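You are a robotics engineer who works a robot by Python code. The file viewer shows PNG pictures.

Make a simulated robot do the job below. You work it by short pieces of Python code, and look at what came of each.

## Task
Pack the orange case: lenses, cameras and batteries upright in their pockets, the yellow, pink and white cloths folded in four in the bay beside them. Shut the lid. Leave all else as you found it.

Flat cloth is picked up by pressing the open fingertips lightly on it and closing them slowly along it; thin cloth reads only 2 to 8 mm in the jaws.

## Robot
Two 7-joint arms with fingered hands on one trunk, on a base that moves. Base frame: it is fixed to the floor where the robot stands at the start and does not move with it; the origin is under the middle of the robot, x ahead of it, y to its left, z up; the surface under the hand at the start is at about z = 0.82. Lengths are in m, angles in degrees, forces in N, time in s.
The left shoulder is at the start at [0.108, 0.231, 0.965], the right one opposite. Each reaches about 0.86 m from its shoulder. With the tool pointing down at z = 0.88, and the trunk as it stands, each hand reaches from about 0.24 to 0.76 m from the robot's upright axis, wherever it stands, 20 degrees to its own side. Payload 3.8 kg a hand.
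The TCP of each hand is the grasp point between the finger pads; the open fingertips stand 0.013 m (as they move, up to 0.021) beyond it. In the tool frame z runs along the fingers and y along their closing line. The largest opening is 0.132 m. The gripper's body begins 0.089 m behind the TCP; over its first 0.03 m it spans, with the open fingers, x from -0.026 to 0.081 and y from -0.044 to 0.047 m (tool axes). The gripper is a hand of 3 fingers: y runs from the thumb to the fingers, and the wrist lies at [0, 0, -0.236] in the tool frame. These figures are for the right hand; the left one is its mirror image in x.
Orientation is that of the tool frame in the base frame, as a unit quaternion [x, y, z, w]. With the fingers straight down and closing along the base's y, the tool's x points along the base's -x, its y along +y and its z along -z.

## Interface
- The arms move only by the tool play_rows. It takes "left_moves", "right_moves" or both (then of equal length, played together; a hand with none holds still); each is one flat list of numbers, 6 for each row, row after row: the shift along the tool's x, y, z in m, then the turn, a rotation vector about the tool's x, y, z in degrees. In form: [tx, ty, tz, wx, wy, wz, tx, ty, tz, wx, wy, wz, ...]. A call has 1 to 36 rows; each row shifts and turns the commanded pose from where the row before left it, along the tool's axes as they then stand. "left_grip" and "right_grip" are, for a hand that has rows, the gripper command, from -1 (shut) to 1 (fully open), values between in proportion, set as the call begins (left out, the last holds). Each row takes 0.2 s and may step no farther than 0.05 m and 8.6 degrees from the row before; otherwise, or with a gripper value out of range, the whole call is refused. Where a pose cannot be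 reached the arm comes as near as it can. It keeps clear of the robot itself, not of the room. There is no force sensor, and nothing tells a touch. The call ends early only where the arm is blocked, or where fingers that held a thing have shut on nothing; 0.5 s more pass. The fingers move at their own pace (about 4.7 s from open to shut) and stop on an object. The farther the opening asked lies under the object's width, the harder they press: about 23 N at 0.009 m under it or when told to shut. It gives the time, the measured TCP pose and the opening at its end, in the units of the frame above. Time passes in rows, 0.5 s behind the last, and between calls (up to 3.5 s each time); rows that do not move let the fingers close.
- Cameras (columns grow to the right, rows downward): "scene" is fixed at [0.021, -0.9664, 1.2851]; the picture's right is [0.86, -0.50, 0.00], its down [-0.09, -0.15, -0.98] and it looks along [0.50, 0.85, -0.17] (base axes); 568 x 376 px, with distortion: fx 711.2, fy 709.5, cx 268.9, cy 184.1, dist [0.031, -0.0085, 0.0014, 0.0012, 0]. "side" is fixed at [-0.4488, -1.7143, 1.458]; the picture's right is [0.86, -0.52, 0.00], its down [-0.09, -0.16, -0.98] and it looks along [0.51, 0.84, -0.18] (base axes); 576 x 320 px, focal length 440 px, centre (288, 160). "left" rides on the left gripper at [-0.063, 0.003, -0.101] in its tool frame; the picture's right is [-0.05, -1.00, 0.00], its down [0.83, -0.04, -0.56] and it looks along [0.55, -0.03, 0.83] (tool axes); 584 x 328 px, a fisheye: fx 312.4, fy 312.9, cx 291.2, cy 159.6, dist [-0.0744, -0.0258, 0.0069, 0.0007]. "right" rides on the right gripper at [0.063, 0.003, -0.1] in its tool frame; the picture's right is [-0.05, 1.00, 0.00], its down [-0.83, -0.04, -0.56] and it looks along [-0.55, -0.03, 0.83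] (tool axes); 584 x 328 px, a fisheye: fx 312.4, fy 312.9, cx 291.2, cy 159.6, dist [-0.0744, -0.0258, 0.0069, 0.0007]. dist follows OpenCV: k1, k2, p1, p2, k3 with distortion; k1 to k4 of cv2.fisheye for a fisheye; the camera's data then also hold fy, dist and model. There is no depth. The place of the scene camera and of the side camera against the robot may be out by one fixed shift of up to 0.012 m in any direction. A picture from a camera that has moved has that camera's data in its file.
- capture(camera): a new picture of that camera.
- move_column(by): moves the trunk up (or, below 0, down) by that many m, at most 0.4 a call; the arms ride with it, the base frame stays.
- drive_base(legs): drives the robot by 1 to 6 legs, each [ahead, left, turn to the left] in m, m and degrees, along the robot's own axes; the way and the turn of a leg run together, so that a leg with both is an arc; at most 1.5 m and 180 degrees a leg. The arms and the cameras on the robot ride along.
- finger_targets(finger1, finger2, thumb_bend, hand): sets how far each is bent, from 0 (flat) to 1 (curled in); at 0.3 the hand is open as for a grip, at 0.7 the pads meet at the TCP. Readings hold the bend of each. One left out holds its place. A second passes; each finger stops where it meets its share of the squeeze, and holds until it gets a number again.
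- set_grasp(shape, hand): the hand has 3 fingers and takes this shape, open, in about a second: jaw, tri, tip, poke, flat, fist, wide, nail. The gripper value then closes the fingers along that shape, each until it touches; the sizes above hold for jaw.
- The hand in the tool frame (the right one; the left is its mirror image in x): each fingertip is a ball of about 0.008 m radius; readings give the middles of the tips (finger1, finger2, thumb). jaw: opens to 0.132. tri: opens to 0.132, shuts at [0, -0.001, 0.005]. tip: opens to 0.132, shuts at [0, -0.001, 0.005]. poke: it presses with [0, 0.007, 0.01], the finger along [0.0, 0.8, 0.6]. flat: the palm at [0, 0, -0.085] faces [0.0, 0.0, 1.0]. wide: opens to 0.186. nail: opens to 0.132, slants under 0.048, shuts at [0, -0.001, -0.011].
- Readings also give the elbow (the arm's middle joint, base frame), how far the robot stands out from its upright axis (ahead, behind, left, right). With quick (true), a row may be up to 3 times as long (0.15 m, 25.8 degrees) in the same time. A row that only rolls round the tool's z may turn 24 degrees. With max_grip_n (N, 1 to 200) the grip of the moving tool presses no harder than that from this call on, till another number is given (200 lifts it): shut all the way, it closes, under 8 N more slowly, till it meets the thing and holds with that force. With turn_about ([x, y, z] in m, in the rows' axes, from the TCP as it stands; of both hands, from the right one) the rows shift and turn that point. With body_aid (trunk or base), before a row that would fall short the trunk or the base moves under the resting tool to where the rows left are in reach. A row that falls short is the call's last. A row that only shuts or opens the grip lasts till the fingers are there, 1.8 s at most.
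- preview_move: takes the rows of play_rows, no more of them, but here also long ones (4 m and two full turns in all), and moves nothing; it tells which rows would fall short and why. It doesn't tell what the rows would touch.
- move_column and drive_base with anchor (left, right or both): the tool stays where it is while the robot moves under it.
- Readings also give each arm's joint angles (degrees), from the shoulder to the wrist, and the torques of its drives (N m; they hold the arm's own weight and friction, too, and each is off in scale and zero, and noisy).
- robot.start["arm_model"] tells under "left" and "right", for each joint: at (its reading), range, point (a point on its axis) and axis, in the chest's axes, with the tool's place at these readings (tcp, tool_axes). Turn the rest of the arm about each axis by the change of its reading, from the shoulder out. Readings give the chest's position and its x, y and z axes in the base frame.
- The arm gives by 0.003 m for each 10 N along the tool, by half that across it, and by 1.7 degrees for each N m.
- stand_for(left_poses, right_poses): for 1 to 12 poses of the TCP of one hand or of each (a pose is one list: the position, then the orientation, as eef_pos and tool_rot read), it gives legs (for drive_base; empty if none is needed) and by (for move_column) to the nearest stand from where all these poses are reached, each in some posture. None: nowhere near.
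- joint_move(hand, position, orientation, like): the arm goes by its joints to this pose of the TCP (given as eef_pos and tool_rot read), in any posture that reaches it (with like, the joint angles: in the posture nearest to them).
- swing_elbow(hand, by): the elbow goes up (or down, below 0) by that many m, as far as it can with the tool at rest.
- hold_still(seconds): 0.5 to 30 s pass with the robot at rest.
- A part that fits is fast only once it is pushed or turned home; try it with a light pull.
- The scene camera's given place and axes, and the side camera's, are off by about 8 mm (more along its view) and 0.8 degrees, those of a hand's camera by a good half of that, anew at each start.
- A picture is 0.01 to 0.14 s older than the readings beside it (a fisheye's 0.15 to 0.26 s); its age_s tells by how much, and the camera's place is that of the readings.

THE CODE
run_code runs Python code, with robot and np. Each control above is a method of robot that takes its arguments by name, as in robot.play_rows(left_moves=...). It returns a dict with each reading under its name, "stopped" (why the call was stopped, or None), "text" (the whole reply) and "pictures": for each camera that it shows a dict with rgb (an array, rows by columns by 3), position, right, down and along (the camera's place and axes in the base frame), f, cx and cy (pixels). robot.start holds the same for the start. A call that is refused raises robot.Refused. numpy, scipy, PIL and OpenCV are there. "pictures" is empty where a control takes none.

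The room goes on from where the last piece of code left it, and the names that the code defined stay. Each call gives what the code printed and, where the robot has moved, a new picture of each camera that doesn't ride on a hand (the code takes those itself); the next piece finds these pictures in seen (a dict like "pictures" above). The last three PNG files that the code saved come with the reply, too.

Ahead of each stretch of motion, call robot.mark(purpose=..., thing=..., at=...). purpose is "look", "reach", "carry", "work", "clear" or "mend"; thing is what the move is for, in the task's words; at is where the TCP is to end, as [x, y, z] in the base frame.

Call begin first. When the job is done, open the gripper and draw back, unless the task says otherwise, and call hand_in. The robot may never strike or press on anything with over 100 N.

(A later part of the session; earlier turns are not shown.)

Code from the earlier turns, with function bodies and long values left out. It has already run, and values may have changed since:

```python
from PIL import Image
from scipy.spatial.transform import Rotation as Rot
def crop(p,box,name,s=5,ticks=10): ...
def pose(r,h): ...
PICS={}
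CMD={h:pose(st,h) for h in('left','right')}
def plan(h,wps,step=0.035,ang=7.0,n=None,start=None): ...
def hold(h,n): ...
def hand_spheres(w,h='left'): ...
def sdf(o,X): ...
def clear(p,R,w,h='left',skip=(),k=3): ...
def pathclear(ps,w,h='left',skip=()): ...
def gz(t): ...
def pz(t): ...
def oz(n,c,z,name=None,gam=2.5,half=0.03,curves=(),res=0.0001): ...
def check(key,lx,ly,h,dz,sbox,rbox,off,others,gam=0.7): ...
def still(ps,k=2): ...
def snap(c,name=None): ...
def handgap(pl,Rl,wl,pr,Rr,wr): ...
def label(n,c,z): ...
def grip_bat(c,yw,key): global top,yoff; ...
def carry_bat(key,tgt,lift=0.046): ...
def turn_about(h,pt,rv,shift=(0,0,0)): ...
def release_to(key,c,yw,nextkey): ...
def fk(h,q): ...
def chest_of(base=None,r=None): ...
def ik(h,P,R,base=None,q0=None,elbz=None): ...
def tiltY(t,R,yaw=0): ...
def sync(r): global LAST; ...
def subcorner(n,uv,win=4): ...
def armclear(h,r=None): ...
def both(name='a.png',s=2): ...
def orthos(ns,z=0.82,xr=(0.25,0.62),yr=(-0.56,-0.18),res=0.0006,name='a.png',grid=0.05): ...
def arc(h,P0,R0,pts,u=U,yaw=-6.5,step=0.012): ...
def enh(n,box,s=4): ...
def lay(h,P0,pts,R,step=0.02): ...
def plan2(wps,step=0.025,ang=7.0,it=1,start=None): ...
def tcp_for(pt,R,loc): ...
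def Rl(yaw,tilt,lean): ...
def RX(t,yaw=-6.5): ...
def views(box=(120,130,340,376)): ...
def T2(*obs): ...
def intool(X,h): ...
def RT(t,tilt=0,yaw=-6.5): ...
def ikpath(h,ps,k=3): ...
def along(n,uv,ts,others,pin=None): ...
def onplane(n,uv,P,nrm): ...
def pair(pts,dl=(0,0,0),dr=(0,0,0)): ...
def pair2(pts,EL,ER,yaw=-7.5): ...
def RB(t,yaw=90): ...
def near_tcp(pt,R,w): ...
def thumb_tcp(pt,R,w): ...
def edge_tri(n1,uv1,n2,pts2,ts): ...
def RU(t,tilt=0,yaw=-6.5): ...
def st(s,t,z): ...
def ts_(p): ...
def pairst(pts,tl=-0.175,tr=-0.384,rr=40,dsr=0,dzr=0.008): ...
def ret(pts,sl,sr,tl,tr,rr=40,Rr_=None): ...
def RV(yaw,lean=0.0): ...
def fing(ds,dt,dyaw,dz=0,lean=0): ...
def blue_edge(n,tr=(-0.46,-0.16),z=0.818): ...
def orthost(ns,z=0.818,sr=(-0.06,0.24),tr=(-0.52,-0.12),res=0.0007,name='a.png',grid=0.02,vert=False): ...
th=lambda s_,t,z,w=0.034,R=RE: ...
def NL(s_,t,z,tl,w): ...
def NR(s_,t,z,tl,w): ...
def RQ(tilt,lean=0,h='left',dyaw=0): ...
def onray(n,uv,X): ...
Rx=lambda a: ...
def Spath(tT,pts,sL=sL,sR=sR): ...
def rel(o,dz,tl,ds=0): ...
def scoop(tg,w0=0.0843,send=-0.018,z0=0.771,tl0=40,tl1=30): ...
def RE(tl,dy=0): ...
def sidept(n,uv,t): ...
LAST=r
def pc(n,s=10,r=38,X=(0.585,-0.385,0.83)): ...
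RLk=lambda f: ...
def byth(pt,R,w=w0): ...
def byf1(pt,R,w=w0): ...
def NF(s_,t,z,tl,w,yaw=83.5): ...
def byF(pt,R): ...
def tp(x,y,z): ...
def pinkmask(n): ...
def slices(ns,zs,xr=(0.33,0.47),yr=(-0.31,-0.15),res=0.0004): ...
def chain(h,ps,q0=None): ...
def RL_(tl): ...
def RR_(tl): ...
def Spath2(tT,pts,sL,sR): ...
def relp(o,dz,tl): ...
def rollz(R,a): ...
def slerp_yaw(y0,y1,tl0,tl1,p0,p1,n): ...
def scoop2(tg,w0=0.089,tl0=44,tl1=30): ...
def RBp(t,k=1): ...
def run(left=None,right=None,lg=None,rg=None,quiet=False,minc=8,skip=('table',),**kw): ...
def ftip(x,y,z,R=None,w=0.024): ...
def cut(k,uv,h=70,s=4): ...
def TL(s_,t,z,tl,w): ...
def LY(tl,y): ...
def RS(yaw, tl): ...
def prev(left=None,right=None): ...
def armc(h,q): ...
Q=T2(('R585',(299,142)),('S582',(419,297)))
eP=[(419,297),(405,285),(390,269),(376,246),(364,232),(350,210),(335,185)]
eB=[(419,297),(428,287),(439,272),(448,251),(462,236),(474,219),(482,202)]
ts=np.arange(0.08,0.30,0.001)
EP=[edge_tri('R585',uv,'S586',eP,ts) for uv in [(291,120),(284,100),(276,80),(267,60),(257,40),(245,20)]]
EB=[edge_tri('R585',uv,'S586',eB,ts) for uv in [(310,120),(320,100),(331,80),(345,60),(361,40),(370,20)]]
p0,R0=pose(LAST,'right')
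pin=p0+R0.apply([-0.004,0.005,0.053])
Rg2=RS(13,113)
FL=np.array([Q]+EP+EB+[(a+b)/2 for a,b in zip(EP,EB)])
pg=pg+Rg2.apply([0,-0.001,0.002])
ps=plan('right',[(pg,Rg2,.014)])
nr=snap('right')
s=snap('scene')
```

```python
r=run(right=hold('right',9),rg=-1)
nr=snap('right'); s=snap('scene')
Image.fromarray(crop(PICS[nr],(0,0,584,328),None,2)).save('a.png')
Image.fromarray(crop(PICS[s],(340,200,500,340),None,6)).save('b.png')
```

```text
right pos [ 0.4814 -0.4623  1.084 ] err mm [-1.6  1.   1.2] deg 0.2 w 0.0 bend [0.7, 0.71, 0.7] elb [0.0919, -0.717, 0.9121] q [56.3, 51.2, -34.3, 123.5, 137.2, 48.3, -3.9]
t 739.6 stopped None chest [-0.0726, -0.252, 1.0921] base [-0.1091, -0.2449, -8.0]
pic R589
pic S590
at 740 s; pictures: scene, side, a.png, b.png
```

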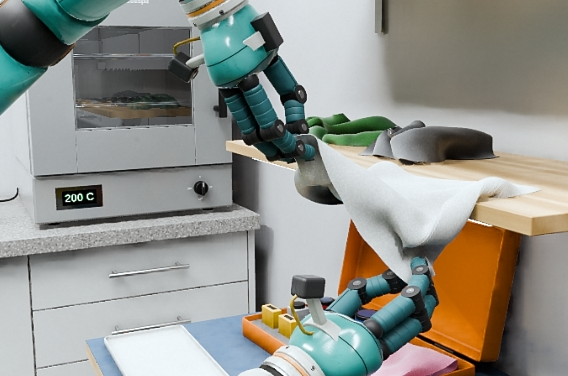

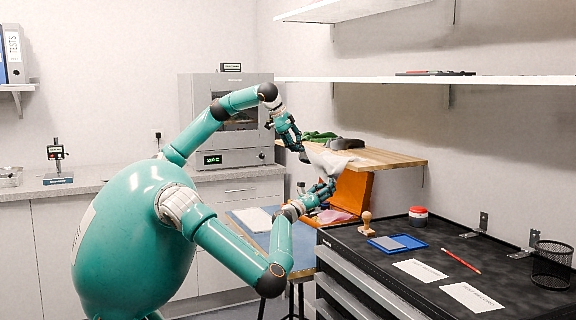

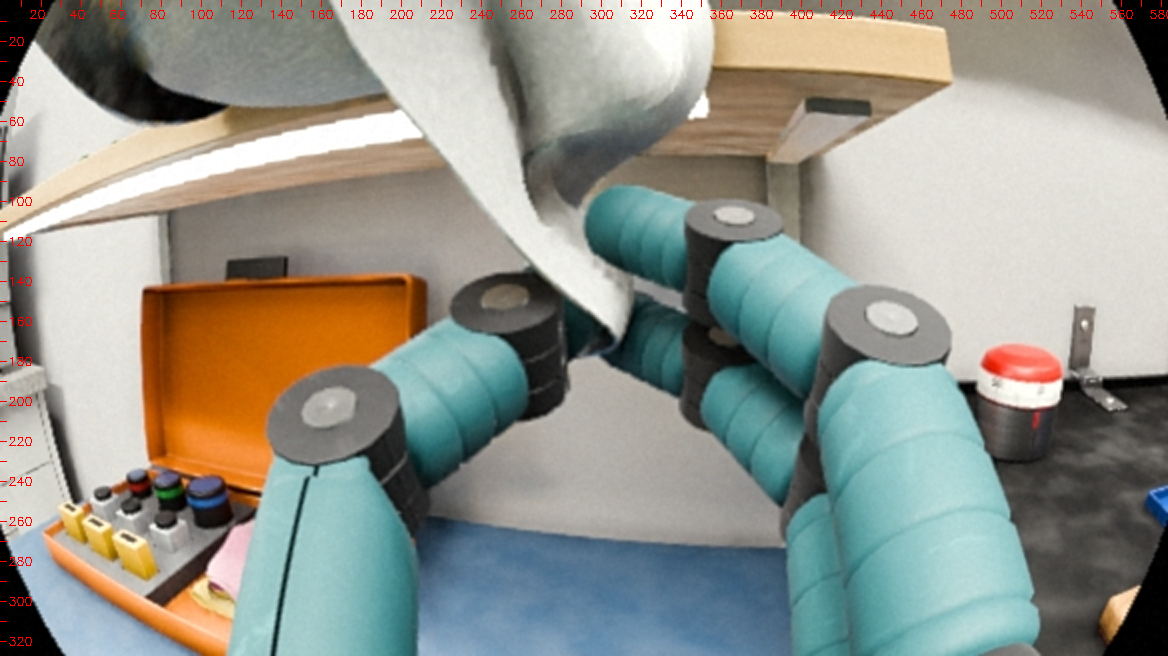

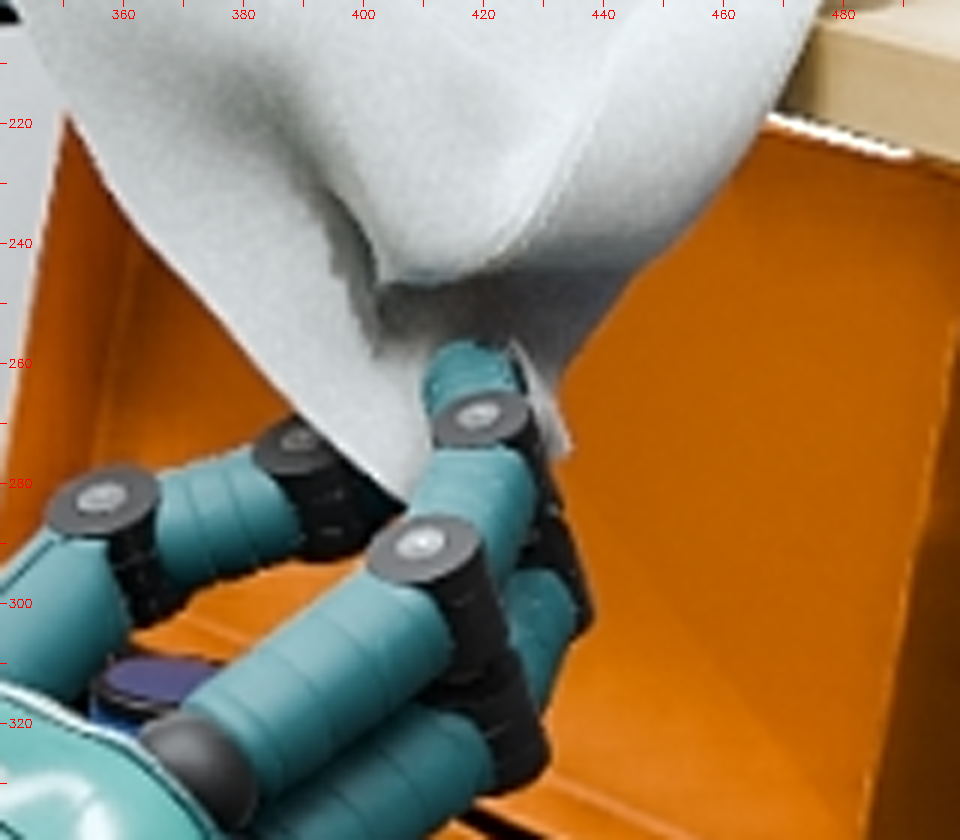

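```python
def RSr(az,tl,ro): return RS(az,tl)*Rot.from_euler('z',ro,degrees=True)
wpsA=[(st(0.112,-0.30,1.19),LY(27,114),st(0.19,-0.408,1.088),RSr(35,88,-18)),
      (st(0.085,-0.265,1.165),LY(22,112),st(0.16,-0.41,1.098),RSr(52,56,-38)),
      (st(0.04,-0.25,1.14),LY(14,110),st(0.115,-0.412,1.108),RSr(62,28,-48)),
      (st(-0.01,-0.255,1.12),LY(6,110),st(0.065,-0.418,1.115),RSr(64,8,-52))]
A,B=plan2(wpsA,step=0.022,ang=7.8,it=2)
print(len(A))
for (pl,Rl_),(pr,Rr_) in list(zip(A,B))[::2]:
    d=pl-pr; print(ts_(pl),ts_(pr),'d %.3f'%np.linalg.norm(d),'inR',Rr_.inv().apply(d/np.linalg.norm(d)).round(2),'inL',Rl_.inv().apply(-d/np.linalg.norm(d)).round(2),'gap %.3f'%handgap(pl,Rl_,0,pr,Rr_,0))
print(pathclear(A,0,'left'),pathclear(B,0,'right'))
print(prev(A,B)[:400])
q=chain('right',B[::2]); q=chain('left',A[::4])
```

```text
19
[ 0.1153 -0.3233  1.2018] [ 0.1997 -0.4062  1.0838] d 0.167 inR [ 0.82 -0.57 -0.08] inL [0.47 0.2  0.86] gap 0.100
[ 0.1137 -0.3116  1.1959] [ 0.1948 -0.4071  1.0859] d 0.167 inR [ 0.82 -0.57 -0.07] inL [0.55 0.2  0.81] gap 0.099
[ 0.1106 -0.3     1.1895] [ 0.189  -0.408   1.0882] d 0.168 inR [ 0.82 -0.57 -0.03] inL [0.63 0.2  0.75] gap 0.103
[ 0.103  -0.2883  1.1817] [ 0.18   -0.4087  1.0913] d 0.169 inR [ 0.86 -0.52  0.02] inL [0.71 0.2  0.68] gap 0.106
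[ 0.094  -0.2767  1.1733] [ 0.17   -0.4093  1.0947] d 0.172 inR [ 0.89 -0.44  0.07] inL [0.78 0.18 0.6 ] gap 0.110
[ 0.0833 -0.2661  1.1647] [ 0.1585 -0.41    1.0981] d 0.176 inR [ 0.94 -0.34  0.11] inL [0.84 0.17 0.51] gap 0.110
[ 0.067 -0.259  1.155] [ 0.142  -0.4108  1.102 ] d 0.177 inR [ 0.96 -0.24  0.13] inL [0.9  0.13 0.42] gap 0.097
[ 0.0485 -0.2533  1.1449] [ 0.1235 -0.4117  1.106 ] d 0.180 inR [ 0.98 -0.13  0.13] inL [0.94 0.09 0.32] gap 0.084
[ 0.0229 -0.252   1.1332] [ 0.0979 -0.4141  1.1104] d 0.180 inR [ 0.99 -0.04  0.1 ] inL [0.98 0.06 0.21] gap 0.066
[-0.01  -0.255  1.12 ] [ 0.065 -0.418  1.115] d 0.179 inR [1.   0.02 0.06] inL [1.   0.04 0.07] gap 0.044
[('shelf', 134.9), ('upper', 204.7), ('chest', 285.1), ('table', 288.9)] [('shelf', 59.0), ('chest', 64.4), ('stamp', 122.1), ('table', 151.4)]
every row is in reach
left fingertips at the last pose, as now bent (base frame): [[0.286, -0.278, 1.115], [0.292, -0.301, 1.114], [0.294, -0.287, 1.116]]
right fingertips at the last pose, as now bent (base frame): [[0.346, -0.445, 1.112], [0.354, -0.468, 1.11], [0.341, -0.46, 1.111]]
   [ 0.1997 -0.4062  1.0838] [58, 59, -35, 125, 146, 45, -6] 0.0 [ 0.086 -0.744  0.946]
   [ 0.1948 -0.4071  1.0859] [65, 74, -40, 127, 163, 36, -10] 0.0 [ 0.073 -0.781  1.026]
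   [ 0.189  -0.408   1.0882] [102, 90, -79, 127, 164, 25, 6] 0.0 [ 0.058 -0.788  1.154]
   [ 0.18   -0.4087  1.0913] [139, 92, -116, 123, 164, 10, 7] 0.0 [ 0.044 -0.774  1.22 ]
   [ 0.17   -0.4093  1.0947] [162, 87, -137, 117, 159, -6, 12] 0.0 [ 0.039 -0.752  1.269]
   [ 0.1585 -0.41    1.0981] [169, 82, -142, 111, 155, -22, 13] 0.0 [ 0.041 -0.732  1.298]
   [ 0.142  -0.4108  1.102 ] [170, 79, -138, 105, 148, -38, 16] 0.0 [ 0.049 -0.719  1.311]
   [ 0.1235 -0.4117  1.106 ] [170, 75, -134, 101, 145, -52, 15] 0.0 [ 0.06  -0.7    1.324]
   [ 0.0979 -0.4141  1.1104] [170, 70, -129, 98, 142, -65, 16] 0.0 [ 0.071 -0.68   1.337]
   [ 0.065 -0.418  1.115] [170, 66, -125, 97, 138, -78, 19] 0.0 [ 0.081 -0.657  1.349]
   [ 0.1153 -0.3233  1.2018] [156, 35, -85, 74, 103, -93, -74] 0.0 [ 0.233 -0.076  1.333]
   [ 0.1106 -0.3     1.1895] [155, 40, -85, 79, 104, -93, -76] 0.0 [ 0.241 -0.051  1.328]
   [ 0.094  -0.2767  1.1733] [154, 45, -84, 86, 107, -93, -75] 0.0 [ 0.245 -0.025  1.325]
   [ 0.067 -0.259  1.155] [152, 48, -83, 92, 111, -94, -74] 0.0 [ 0.248 -0.003  1.32 ]
   [ 0.0229 -0.252   1.1332] [151, 50, -82, 98, 118, -95, -71] 0.0 [0.252 0.009 1.314]
at 740 s; pictures: scene, side
```

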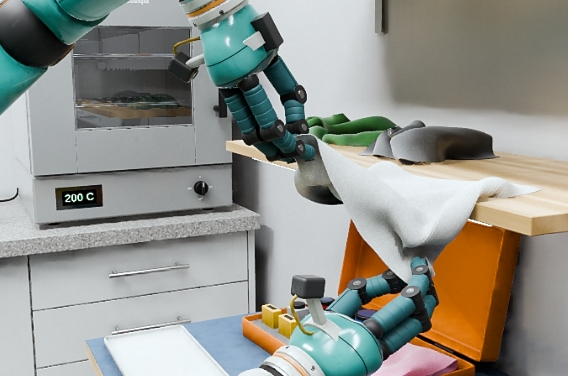

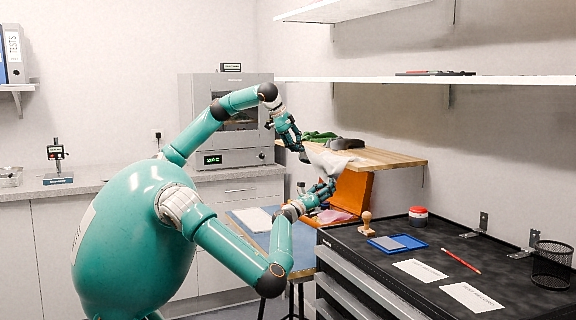

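```python
wpsA=[(st(0.112,-0.30,1.19),LY(27,114),st(0.185,-0.408,1.088),RSr(48,90,-12)),
      (st(0.085,-0.265,1.165),LY(22,112),st(0.155,-0.41,1.098),RSr(76,60,-24)),
      (st(0.04,-0.25,1.14),LY(14,110),st(0.112,-0.412,1.108),RSr(86,34,-30)),
      (st(-0.01,-0.255,1.12),LY(6,110),st(0.065,-0.418,1.115),RSr(86,14,-34))]
A,B=plan2(wpsA,step=0.022,ang=7.8,it=2)
print(len(A))
for (pl,Rl_),(pr,Rr_) in list(zip(A,B))[::2]:
    d=pl-pr; print(ts_(pl),ts_(pr),'d %.3f'%np.linalg.norm(d),'inR',Rr_.inv().apply(d/np.linalg.norm(d)).round(2),'inL',Rl_.inv().apply(-d/np.linalg.norm(d)).round(2),'gap %.3f'%handgap(pl,Rl_,0,pr,Rr_,0))
print(pathclear(A,0,'left'),pathclear(B,0,'right'))
print(prev(A,B)[:100])
q=None
for p,R in B:
    q,e,el=ik('right',p,R,q0=q); print(q.astype(int).tolist(),e,el,armc('right',q))
```

```text
19
[ 0.1155 -0.3242  1.2023] [ 0.1993 -0.4061  1.0837] d 0.167 inR [ 0.81 -0.59 -0.05] inL [0.47 0.2  0.86] gap 0.104
[ 0.1141 -0.3145  1.1974] [ 0.1936 -0.4068  1.0854] d 0.165 inR [ 0.78 -0.62  0.03] inL [0.53 0.21 0.82] gap 0.113
[ 0.1125 -0.3048  1.1924] [ 0.1877 -0.4076  1.0872] d 0.165 inR [ 0.76 -0.63  0.13] inL [0.59 0.23 0.77] gap 0.122
[ 0.1073 -0.2941  1.1857] [ 0.1799 -0.4083  1.0897] d 0.166 inR [ 0.78 -0.58  0.24] inL [0.66 0.23 0.71] gap 0.126
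[ 0.0985 -0.2825  1.1775] [ 0.17  -0.409  1.093] d 0.168 inR [ 0.81 -0.48  0.33] inL [0.74 0.22 0.63] gap 0.132
[ 0.0891 -0.271   1.169 ] [ 0.1596 -0.4097  1.0964] d 0.172 inR [ 0.85 -0.34  0.4 ] inL [0.81 0.2  0.55] gap 0.133
[ 0.0733 -0.2614  1.1586] [ 0.1439 -0.4105  1.1006] d 0.175 inR [ 0.89 -0.2   0.41] inL [0.88 0.17 0.45] gap 0.134
[ 0.0509 -0.2541  1.1462] [ 0.1224 -0.4116  1.1055] d 0.178 inR [ 0.93 -0.06  0.37] inL [0.94 0.11 0.33] gap 0.113
[ 0.023  -0.252   1.1333] [ 0.096  -0.4141  1.1103] d 0.179 inR [0.96 0.03 0.29] inL [0.98 0.07 0.21] gap 0.088
[-0.01  -0.255  1.12 ] [ 0.065 -0.418  1.115] d 0.179 inR [0.98 0.08 0.19] inL [1.   0.04 0.07] gap 0.060
[('shelf', 134.9), ('upper', 204.6), ('chest', 284.9), ('table', 288.9)] [('chest', 58.2), ('shelf', 59.5), ('stamp', 95.8), ('table', 146.7)]
every row is in reach
left fingertips at the last pose, as now bent (base frame): [[0.286, -0.278, 1
[57, 58, -34, 125, 144, 42, -3] 0.0 [ 0.082 -0.743  0.941] {'chest': 0.08}
[58, 65, -34, 125, 150, 36, -2] 0.0 [ 0.073 -0.764  0.971] {'chest': 0.077}
[59, 71, -34, 124, 155, 28, 0] 0.0 [ 0.063 -0.779  1.003] {'chest': 0.078}
[62, 77, -36, 123, 159, 19, 1] 0.0 [ 0.055 -0.79   1.033] {'chest': 0.086}
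[66, 82, -39, 120, 162, 10, 2] 0.0 [ 0.05  -0.796  1.062] {'chest': 0.091}
[72, 86, -44, 117, 164, 1, 4] 0.0 [ 0.048 -0.798  1.089] {}
[80, 89, -51, 114, 162, -8, 7] 0.0 [ 0.048 -0.797  1.114] {}
[87, 90, -56, 111, 157, -18, 11] 0.0 [ 0.051 -0.795  1.13 ] {}
[92, 89, -59, 107, 153, -27, 14] 0.0 [ 0.057 -0.791  1.139] {}
[97, 88, -61, 102, 149, -37, 15] 0.0 [ 0.067 -0.786  1.146] {}
[101, 86, -62, 98, 146, -47, 16] 0.0 [ 0.08  -0.779  1.153] {}
[105, 84, -63, 94, 144, -56, 16] 0.0 [ 0.093 -0.771  1.159] {}
[110, 82, -64, 92, 139, -63, 17] 0.0 [ 0.102 -0.763  1.17 ] {}
[114, 80, -66, 91, 136, -70, 19] 0.0 [ 0.11  -0.755  1.181] {}
[118, 78, -67, 90, 132, -76, 19] 0.0 [ 0.119 -0.746  1.192] {}
[122, 76, -68, 90, 130, -82, 20] 0.0 [ 0.126 -0.736  1.203] {}
[126, 75, -69, 92, 127, -87, 23] 0.0 [ 0.129 -0.729  1.215] {}
[129, 74, -71, 94, 124, -92, 25] 0.0 [ 0.132 -0.721  1.227] {}
[132, 72, -72, 96, 122, -96, 28] 0.0 [ 0.135 -0.712  1.238] {}
at 740 s; pictures: scene, side
```

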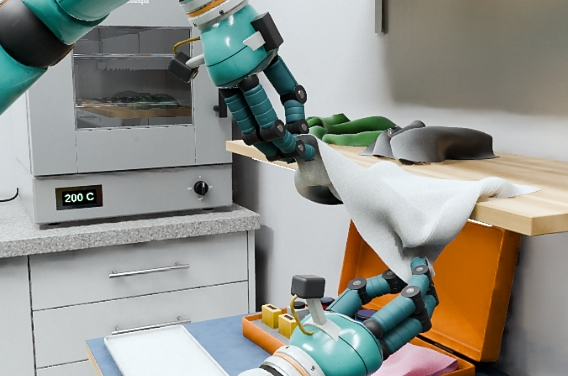

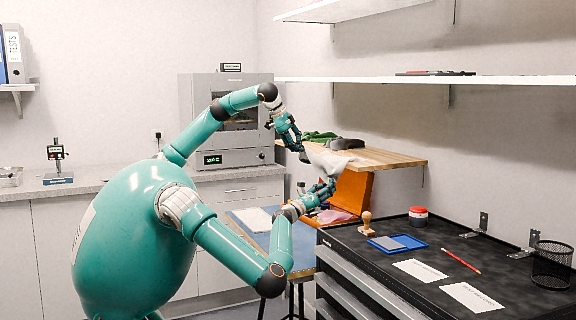

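```python
wpsA=[(st(0.112,-0.30,1.195),LY(27,114),st(0.185,-0.408,1.095),RSr(48,90,-12)),
      (st(0.085,-0.262,1.178),LY(22,112),st(0.155,-0.41,1.115),RSr(76,60,-24)),
      (st(0.04,-0.248,1.155),LY(14,110),st(0.11,-0.412,1.13),RSr(86,34,-30)),
      (st(-0.012,-0.252,1.125),LY(6,110),st(0.058,-0.418,1.122),RSr(86,14,-34))]
A,B=plan2(wpsA,step=0.022,ang=7.8,it=2)
print(len(A),max(np.linalg.norm(a[0]-b[0]) for a,b in zip(A,B)),min(handgap(a[0],a[1],0,b[0],b[1],0) for a,b in zip(A,B)))
t_=prev(A,B); print(t_[:60]); assert t_.startswith('every row')
robot.mark(purpose='carry',thing='white cloth',at=[float(v) for v in B[-1][0]])
r=run(left=still(A,2),right=still(B,2))
nl,nr,s=views((180,120,520,376))
```

```text
19 0.18018046508986482 0.06100748487438074
every row is in reach
left fingertips at the last pose, as n
left pos [ 0.2874 -0.2864  1.1256] err mm [-0.2  0.   0.6] deg 0.3 w 0.0 bend [0.73, 0.72, 0.7] elb [0.2531, 0.011, 1.312] q [149.9, 50.6, -79.7, 100.6, 123.0, -95.6, -67.9]
right pos [ 0.3369 -0.4583  1.1228] err mm [-1.5  1.   0.8] deg 0.3 w 0.0 bend [0.7, 0.71, 0.7] elb [0.142, -0.7139, 1.225] q [127.4, 71.5, -62.8, 96.6, 120.2, -100.2, 31.6]
t 744.2 stopped None chest [-0.0726, -0.252, 1.0924] base [-0.1091, -0.2449, -8.0]
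pic L591
pic R592
pic S593
at 745 s; pictures: scene, side, a.png, b.png
```

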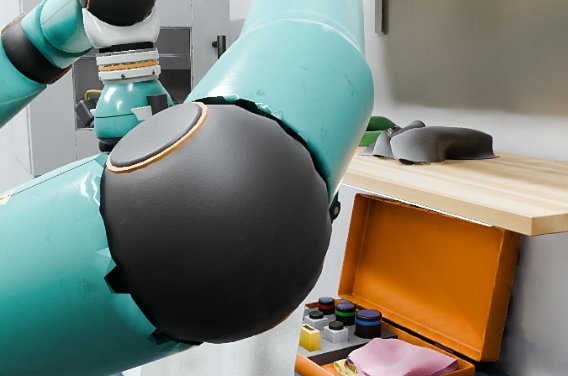

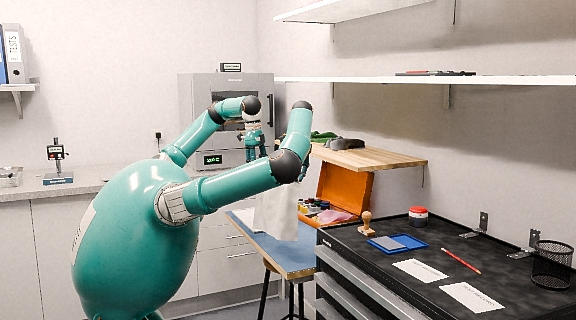

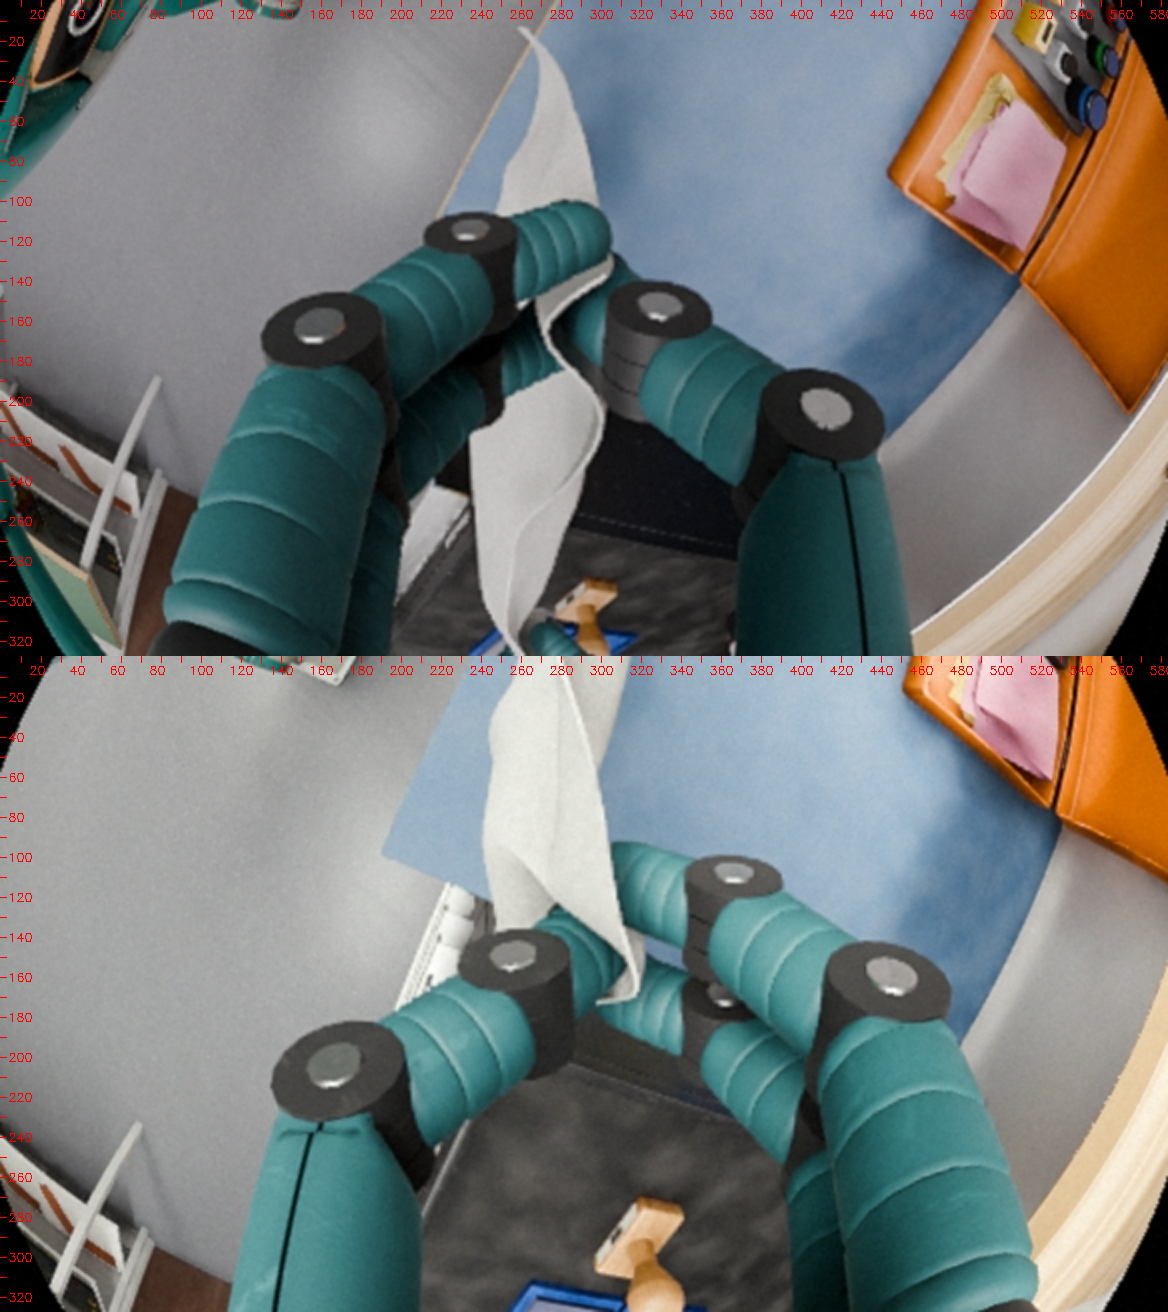

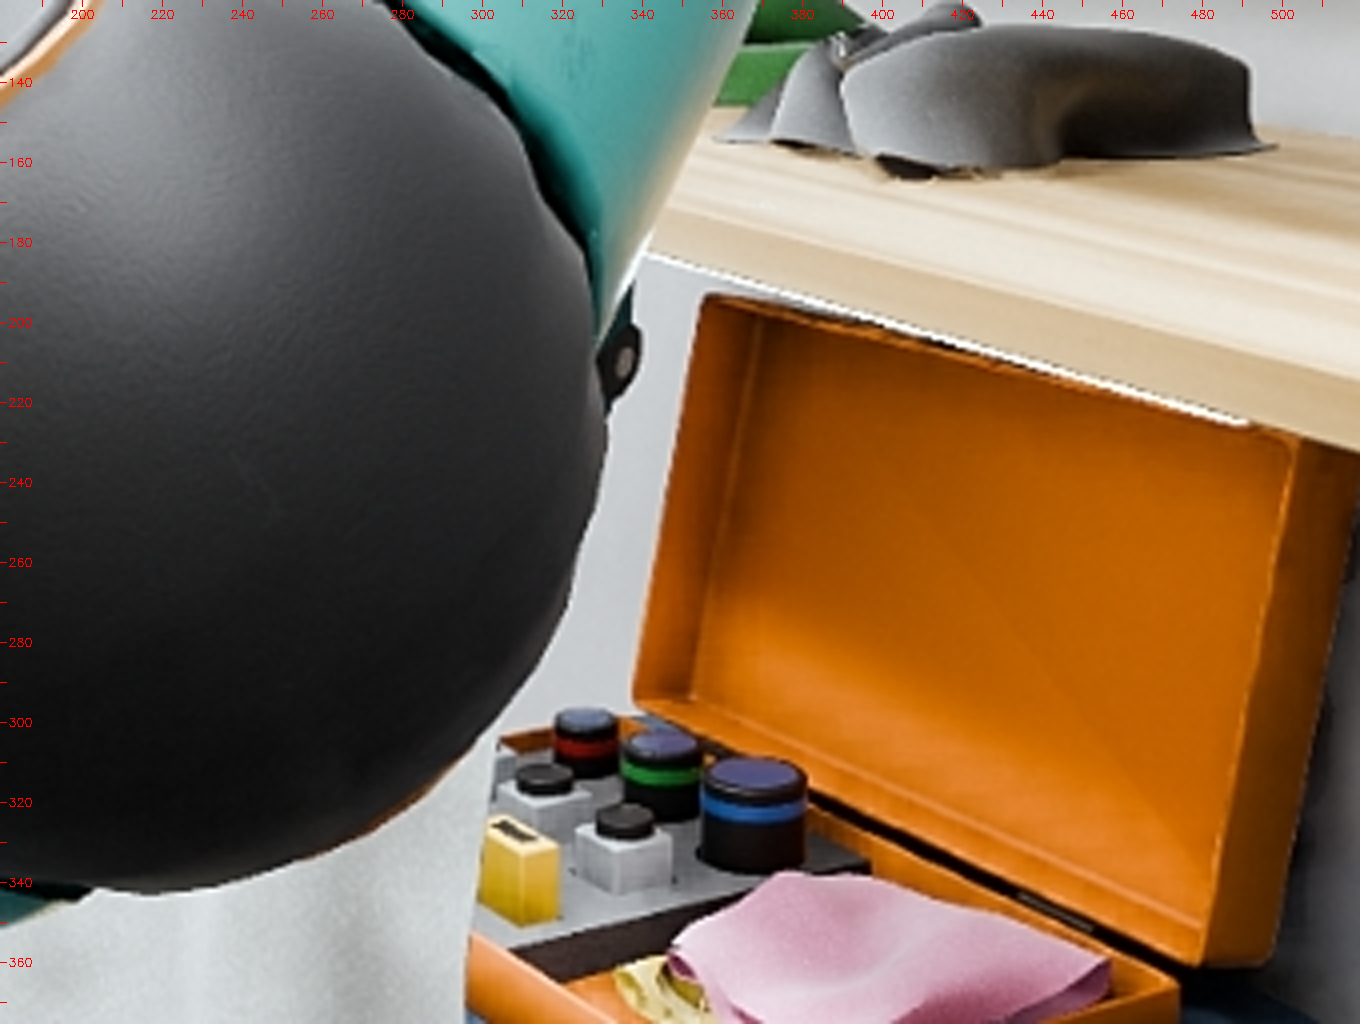

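```python
import linecache
ks=sorted([k for k in linecache.cache if k.startswith('code')],key=lambda k:int(k[4:]))
print(ks[-1])
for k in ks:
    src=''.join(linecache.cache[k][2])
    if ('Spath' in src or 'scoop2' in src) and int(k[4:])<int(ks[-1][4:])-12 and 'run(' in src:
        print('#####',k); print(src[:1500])
```

```text
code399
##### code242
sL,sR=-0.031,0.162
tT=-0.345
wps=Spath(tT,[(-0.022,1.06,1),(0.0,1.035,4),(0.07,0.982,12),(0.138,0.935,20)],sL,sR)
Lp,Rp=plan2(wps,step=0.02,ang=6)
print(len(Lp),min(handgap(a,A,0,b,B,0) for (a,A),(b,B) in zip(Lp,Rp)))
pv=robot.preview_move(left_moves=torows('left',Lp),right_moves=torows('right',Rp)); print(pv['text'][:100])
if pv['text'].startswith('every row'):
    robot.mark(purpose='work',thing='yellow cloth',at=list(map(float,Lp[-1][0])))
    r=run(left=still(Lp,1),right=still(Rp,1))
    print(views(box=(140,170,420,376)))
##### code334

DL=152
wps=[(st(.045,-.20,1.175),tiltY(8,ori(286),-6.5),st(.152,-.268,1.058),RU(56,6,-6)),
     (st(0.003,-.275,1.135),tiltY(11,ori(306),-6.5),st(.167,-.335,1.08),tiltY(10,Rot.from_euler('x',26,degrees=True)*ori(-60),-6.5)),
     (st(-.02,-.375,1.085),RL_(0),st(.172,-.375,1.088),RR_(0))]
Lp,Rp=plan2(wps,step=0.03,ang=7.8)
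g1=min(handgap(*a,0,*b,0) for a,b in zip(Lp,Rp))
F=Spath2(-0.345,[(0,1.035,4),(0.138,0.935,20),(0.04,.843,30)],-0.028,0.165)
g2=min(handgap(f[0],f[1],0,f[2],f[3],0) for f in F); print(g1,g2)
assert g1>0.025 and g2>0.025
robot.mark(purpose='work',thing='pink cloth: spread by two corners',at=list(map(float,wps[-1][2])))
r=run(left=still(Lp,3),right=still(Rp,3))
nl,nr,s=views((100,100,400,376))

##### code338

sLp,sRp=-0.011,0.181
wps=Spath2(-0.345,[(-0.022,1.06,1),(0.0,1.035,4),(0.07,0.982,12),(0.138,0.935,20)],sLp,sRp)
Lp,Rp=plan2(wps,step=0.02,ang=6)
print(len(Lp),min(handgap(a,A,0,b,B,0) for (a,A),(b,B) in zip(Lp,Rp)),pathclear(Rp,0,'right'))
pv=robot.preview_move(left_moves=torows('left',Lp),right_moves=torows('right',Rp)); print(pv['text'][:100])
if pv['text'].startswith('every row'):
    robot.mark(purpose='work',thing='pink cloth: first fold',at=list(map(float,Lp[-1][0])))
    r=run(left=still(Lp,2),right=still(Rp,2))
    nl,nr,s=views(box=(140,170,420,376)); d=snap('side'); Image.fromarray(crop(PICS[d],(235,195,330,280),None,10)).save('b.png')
at 745 s; pictures: none, as the robot has not moved
```

```python
def mid(Ra,Rb,f): return Ra*Rot.from_rotvec((Ra.inv()*Rb).as_rotvec()*f)
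RLf,RRf=RQ(0,4),RQ(0,9,'right')
RL0,RR0=CMD['left'][1],CMD['right'][1]
wpsB=[(st(-0.02,-0.295,1.112),mid(RL0,RLf,.33),st(0.112,-0.422,1.112),mid(RR0,RRf,.33)),
      (st(-0.022,-0.337,1.098),mid(RL0,RLf,.66),st(0.15,-0.405,1.10),mid(RR0,RRf,.66)),
      (st(-0.02,-0.375,1.085),RLf,st(0.168,-0.375,1.088),RRf)]
A,B=plan2(wpsB,step=0.02,ang=7.0,it=1)
print(len(A),[round(float(np.linalg.norm(a[0]-b[0])),3) for a,b in zip(A,B)],[round(handgap(a[0],a[1],0,b[0],b[1],0),3) for a,b in zip(A,B)])
print(pathclear(A,0,'left'),pathclear(B,0,'right'))
print(prev(A,B)[:200])
```

```text
9 [0.178, 0.179, 0.181, 0.181, 0.181, 0.183, 0.183, 0.184, 0.188] [0.054, 0.05, 0.047, 0.042, 0.038, 0.036, 0.032, 0.03, 0.03]
[('chest', 196.3), ('shelf', 228.1), ('table', 255.1), ('stamp', 278.6)] [('shelf', 66.1), ('upper', 131.5), ('chest', 161.3), ('stamp', 180.4)]
every row is in reach
left fingertips at the last pose, as now bent (base frame): [[0.254, -0.405, 1.08], [0.278, -0.411, 1.08], [0.266, -0.403, 1.081]]
right fingertips at the last pose, as now bent
at 747 s; pictures: scene, side
```

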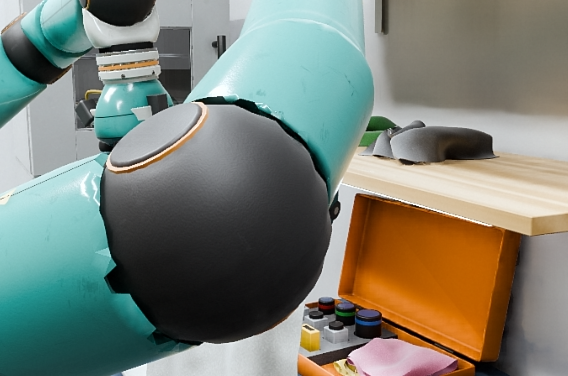

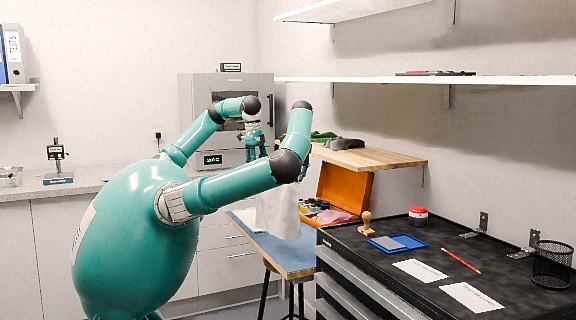

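```python
robot.mark(purpose='work',thing='white cloth: spread by two corners',at=[float(v) for v in B[-1][0]])
r=run(left=still(A,3),right=still(B,3))
nl,nr,s=views((100,100,400,376)); d=snap('side'); Image.fromarray(crop(PICS[d],(225,150,335,280),None,8)).save('c.png')
```

```text
left pos [ 0.2666 -0.4078  1.085 ] err mm [ 0.8 -0.1  0. ] deg 0.3 w 0.0 bend [0.73, 0.72, 0.7] elb [0.2449, -0.107, 1.3101] q [152.4, 29.9, -85.8, 85.1, 124.2, -88.2, -2.7]
right pos [ 0.4506 -0.4279  1.0891] err mm [-2.   1.1  1.1] deg 0.3 w 0.0 bend [0.71, 0.71, 0.7] elb [0.2139, -0.622, 1.2181] q [128.4, 50.9, -67.7, 76.7, 97.9, -103.7, -35.0]
t 749.5 stopped None chest [-0.0725, -0.2519, 1.0922] base [-0.1091, -0.2448, -8.0]
pic L594
pic R595
pic S596
pic D597
at 751 s; pictures: scene, side, a.png, b.png, c.png
```

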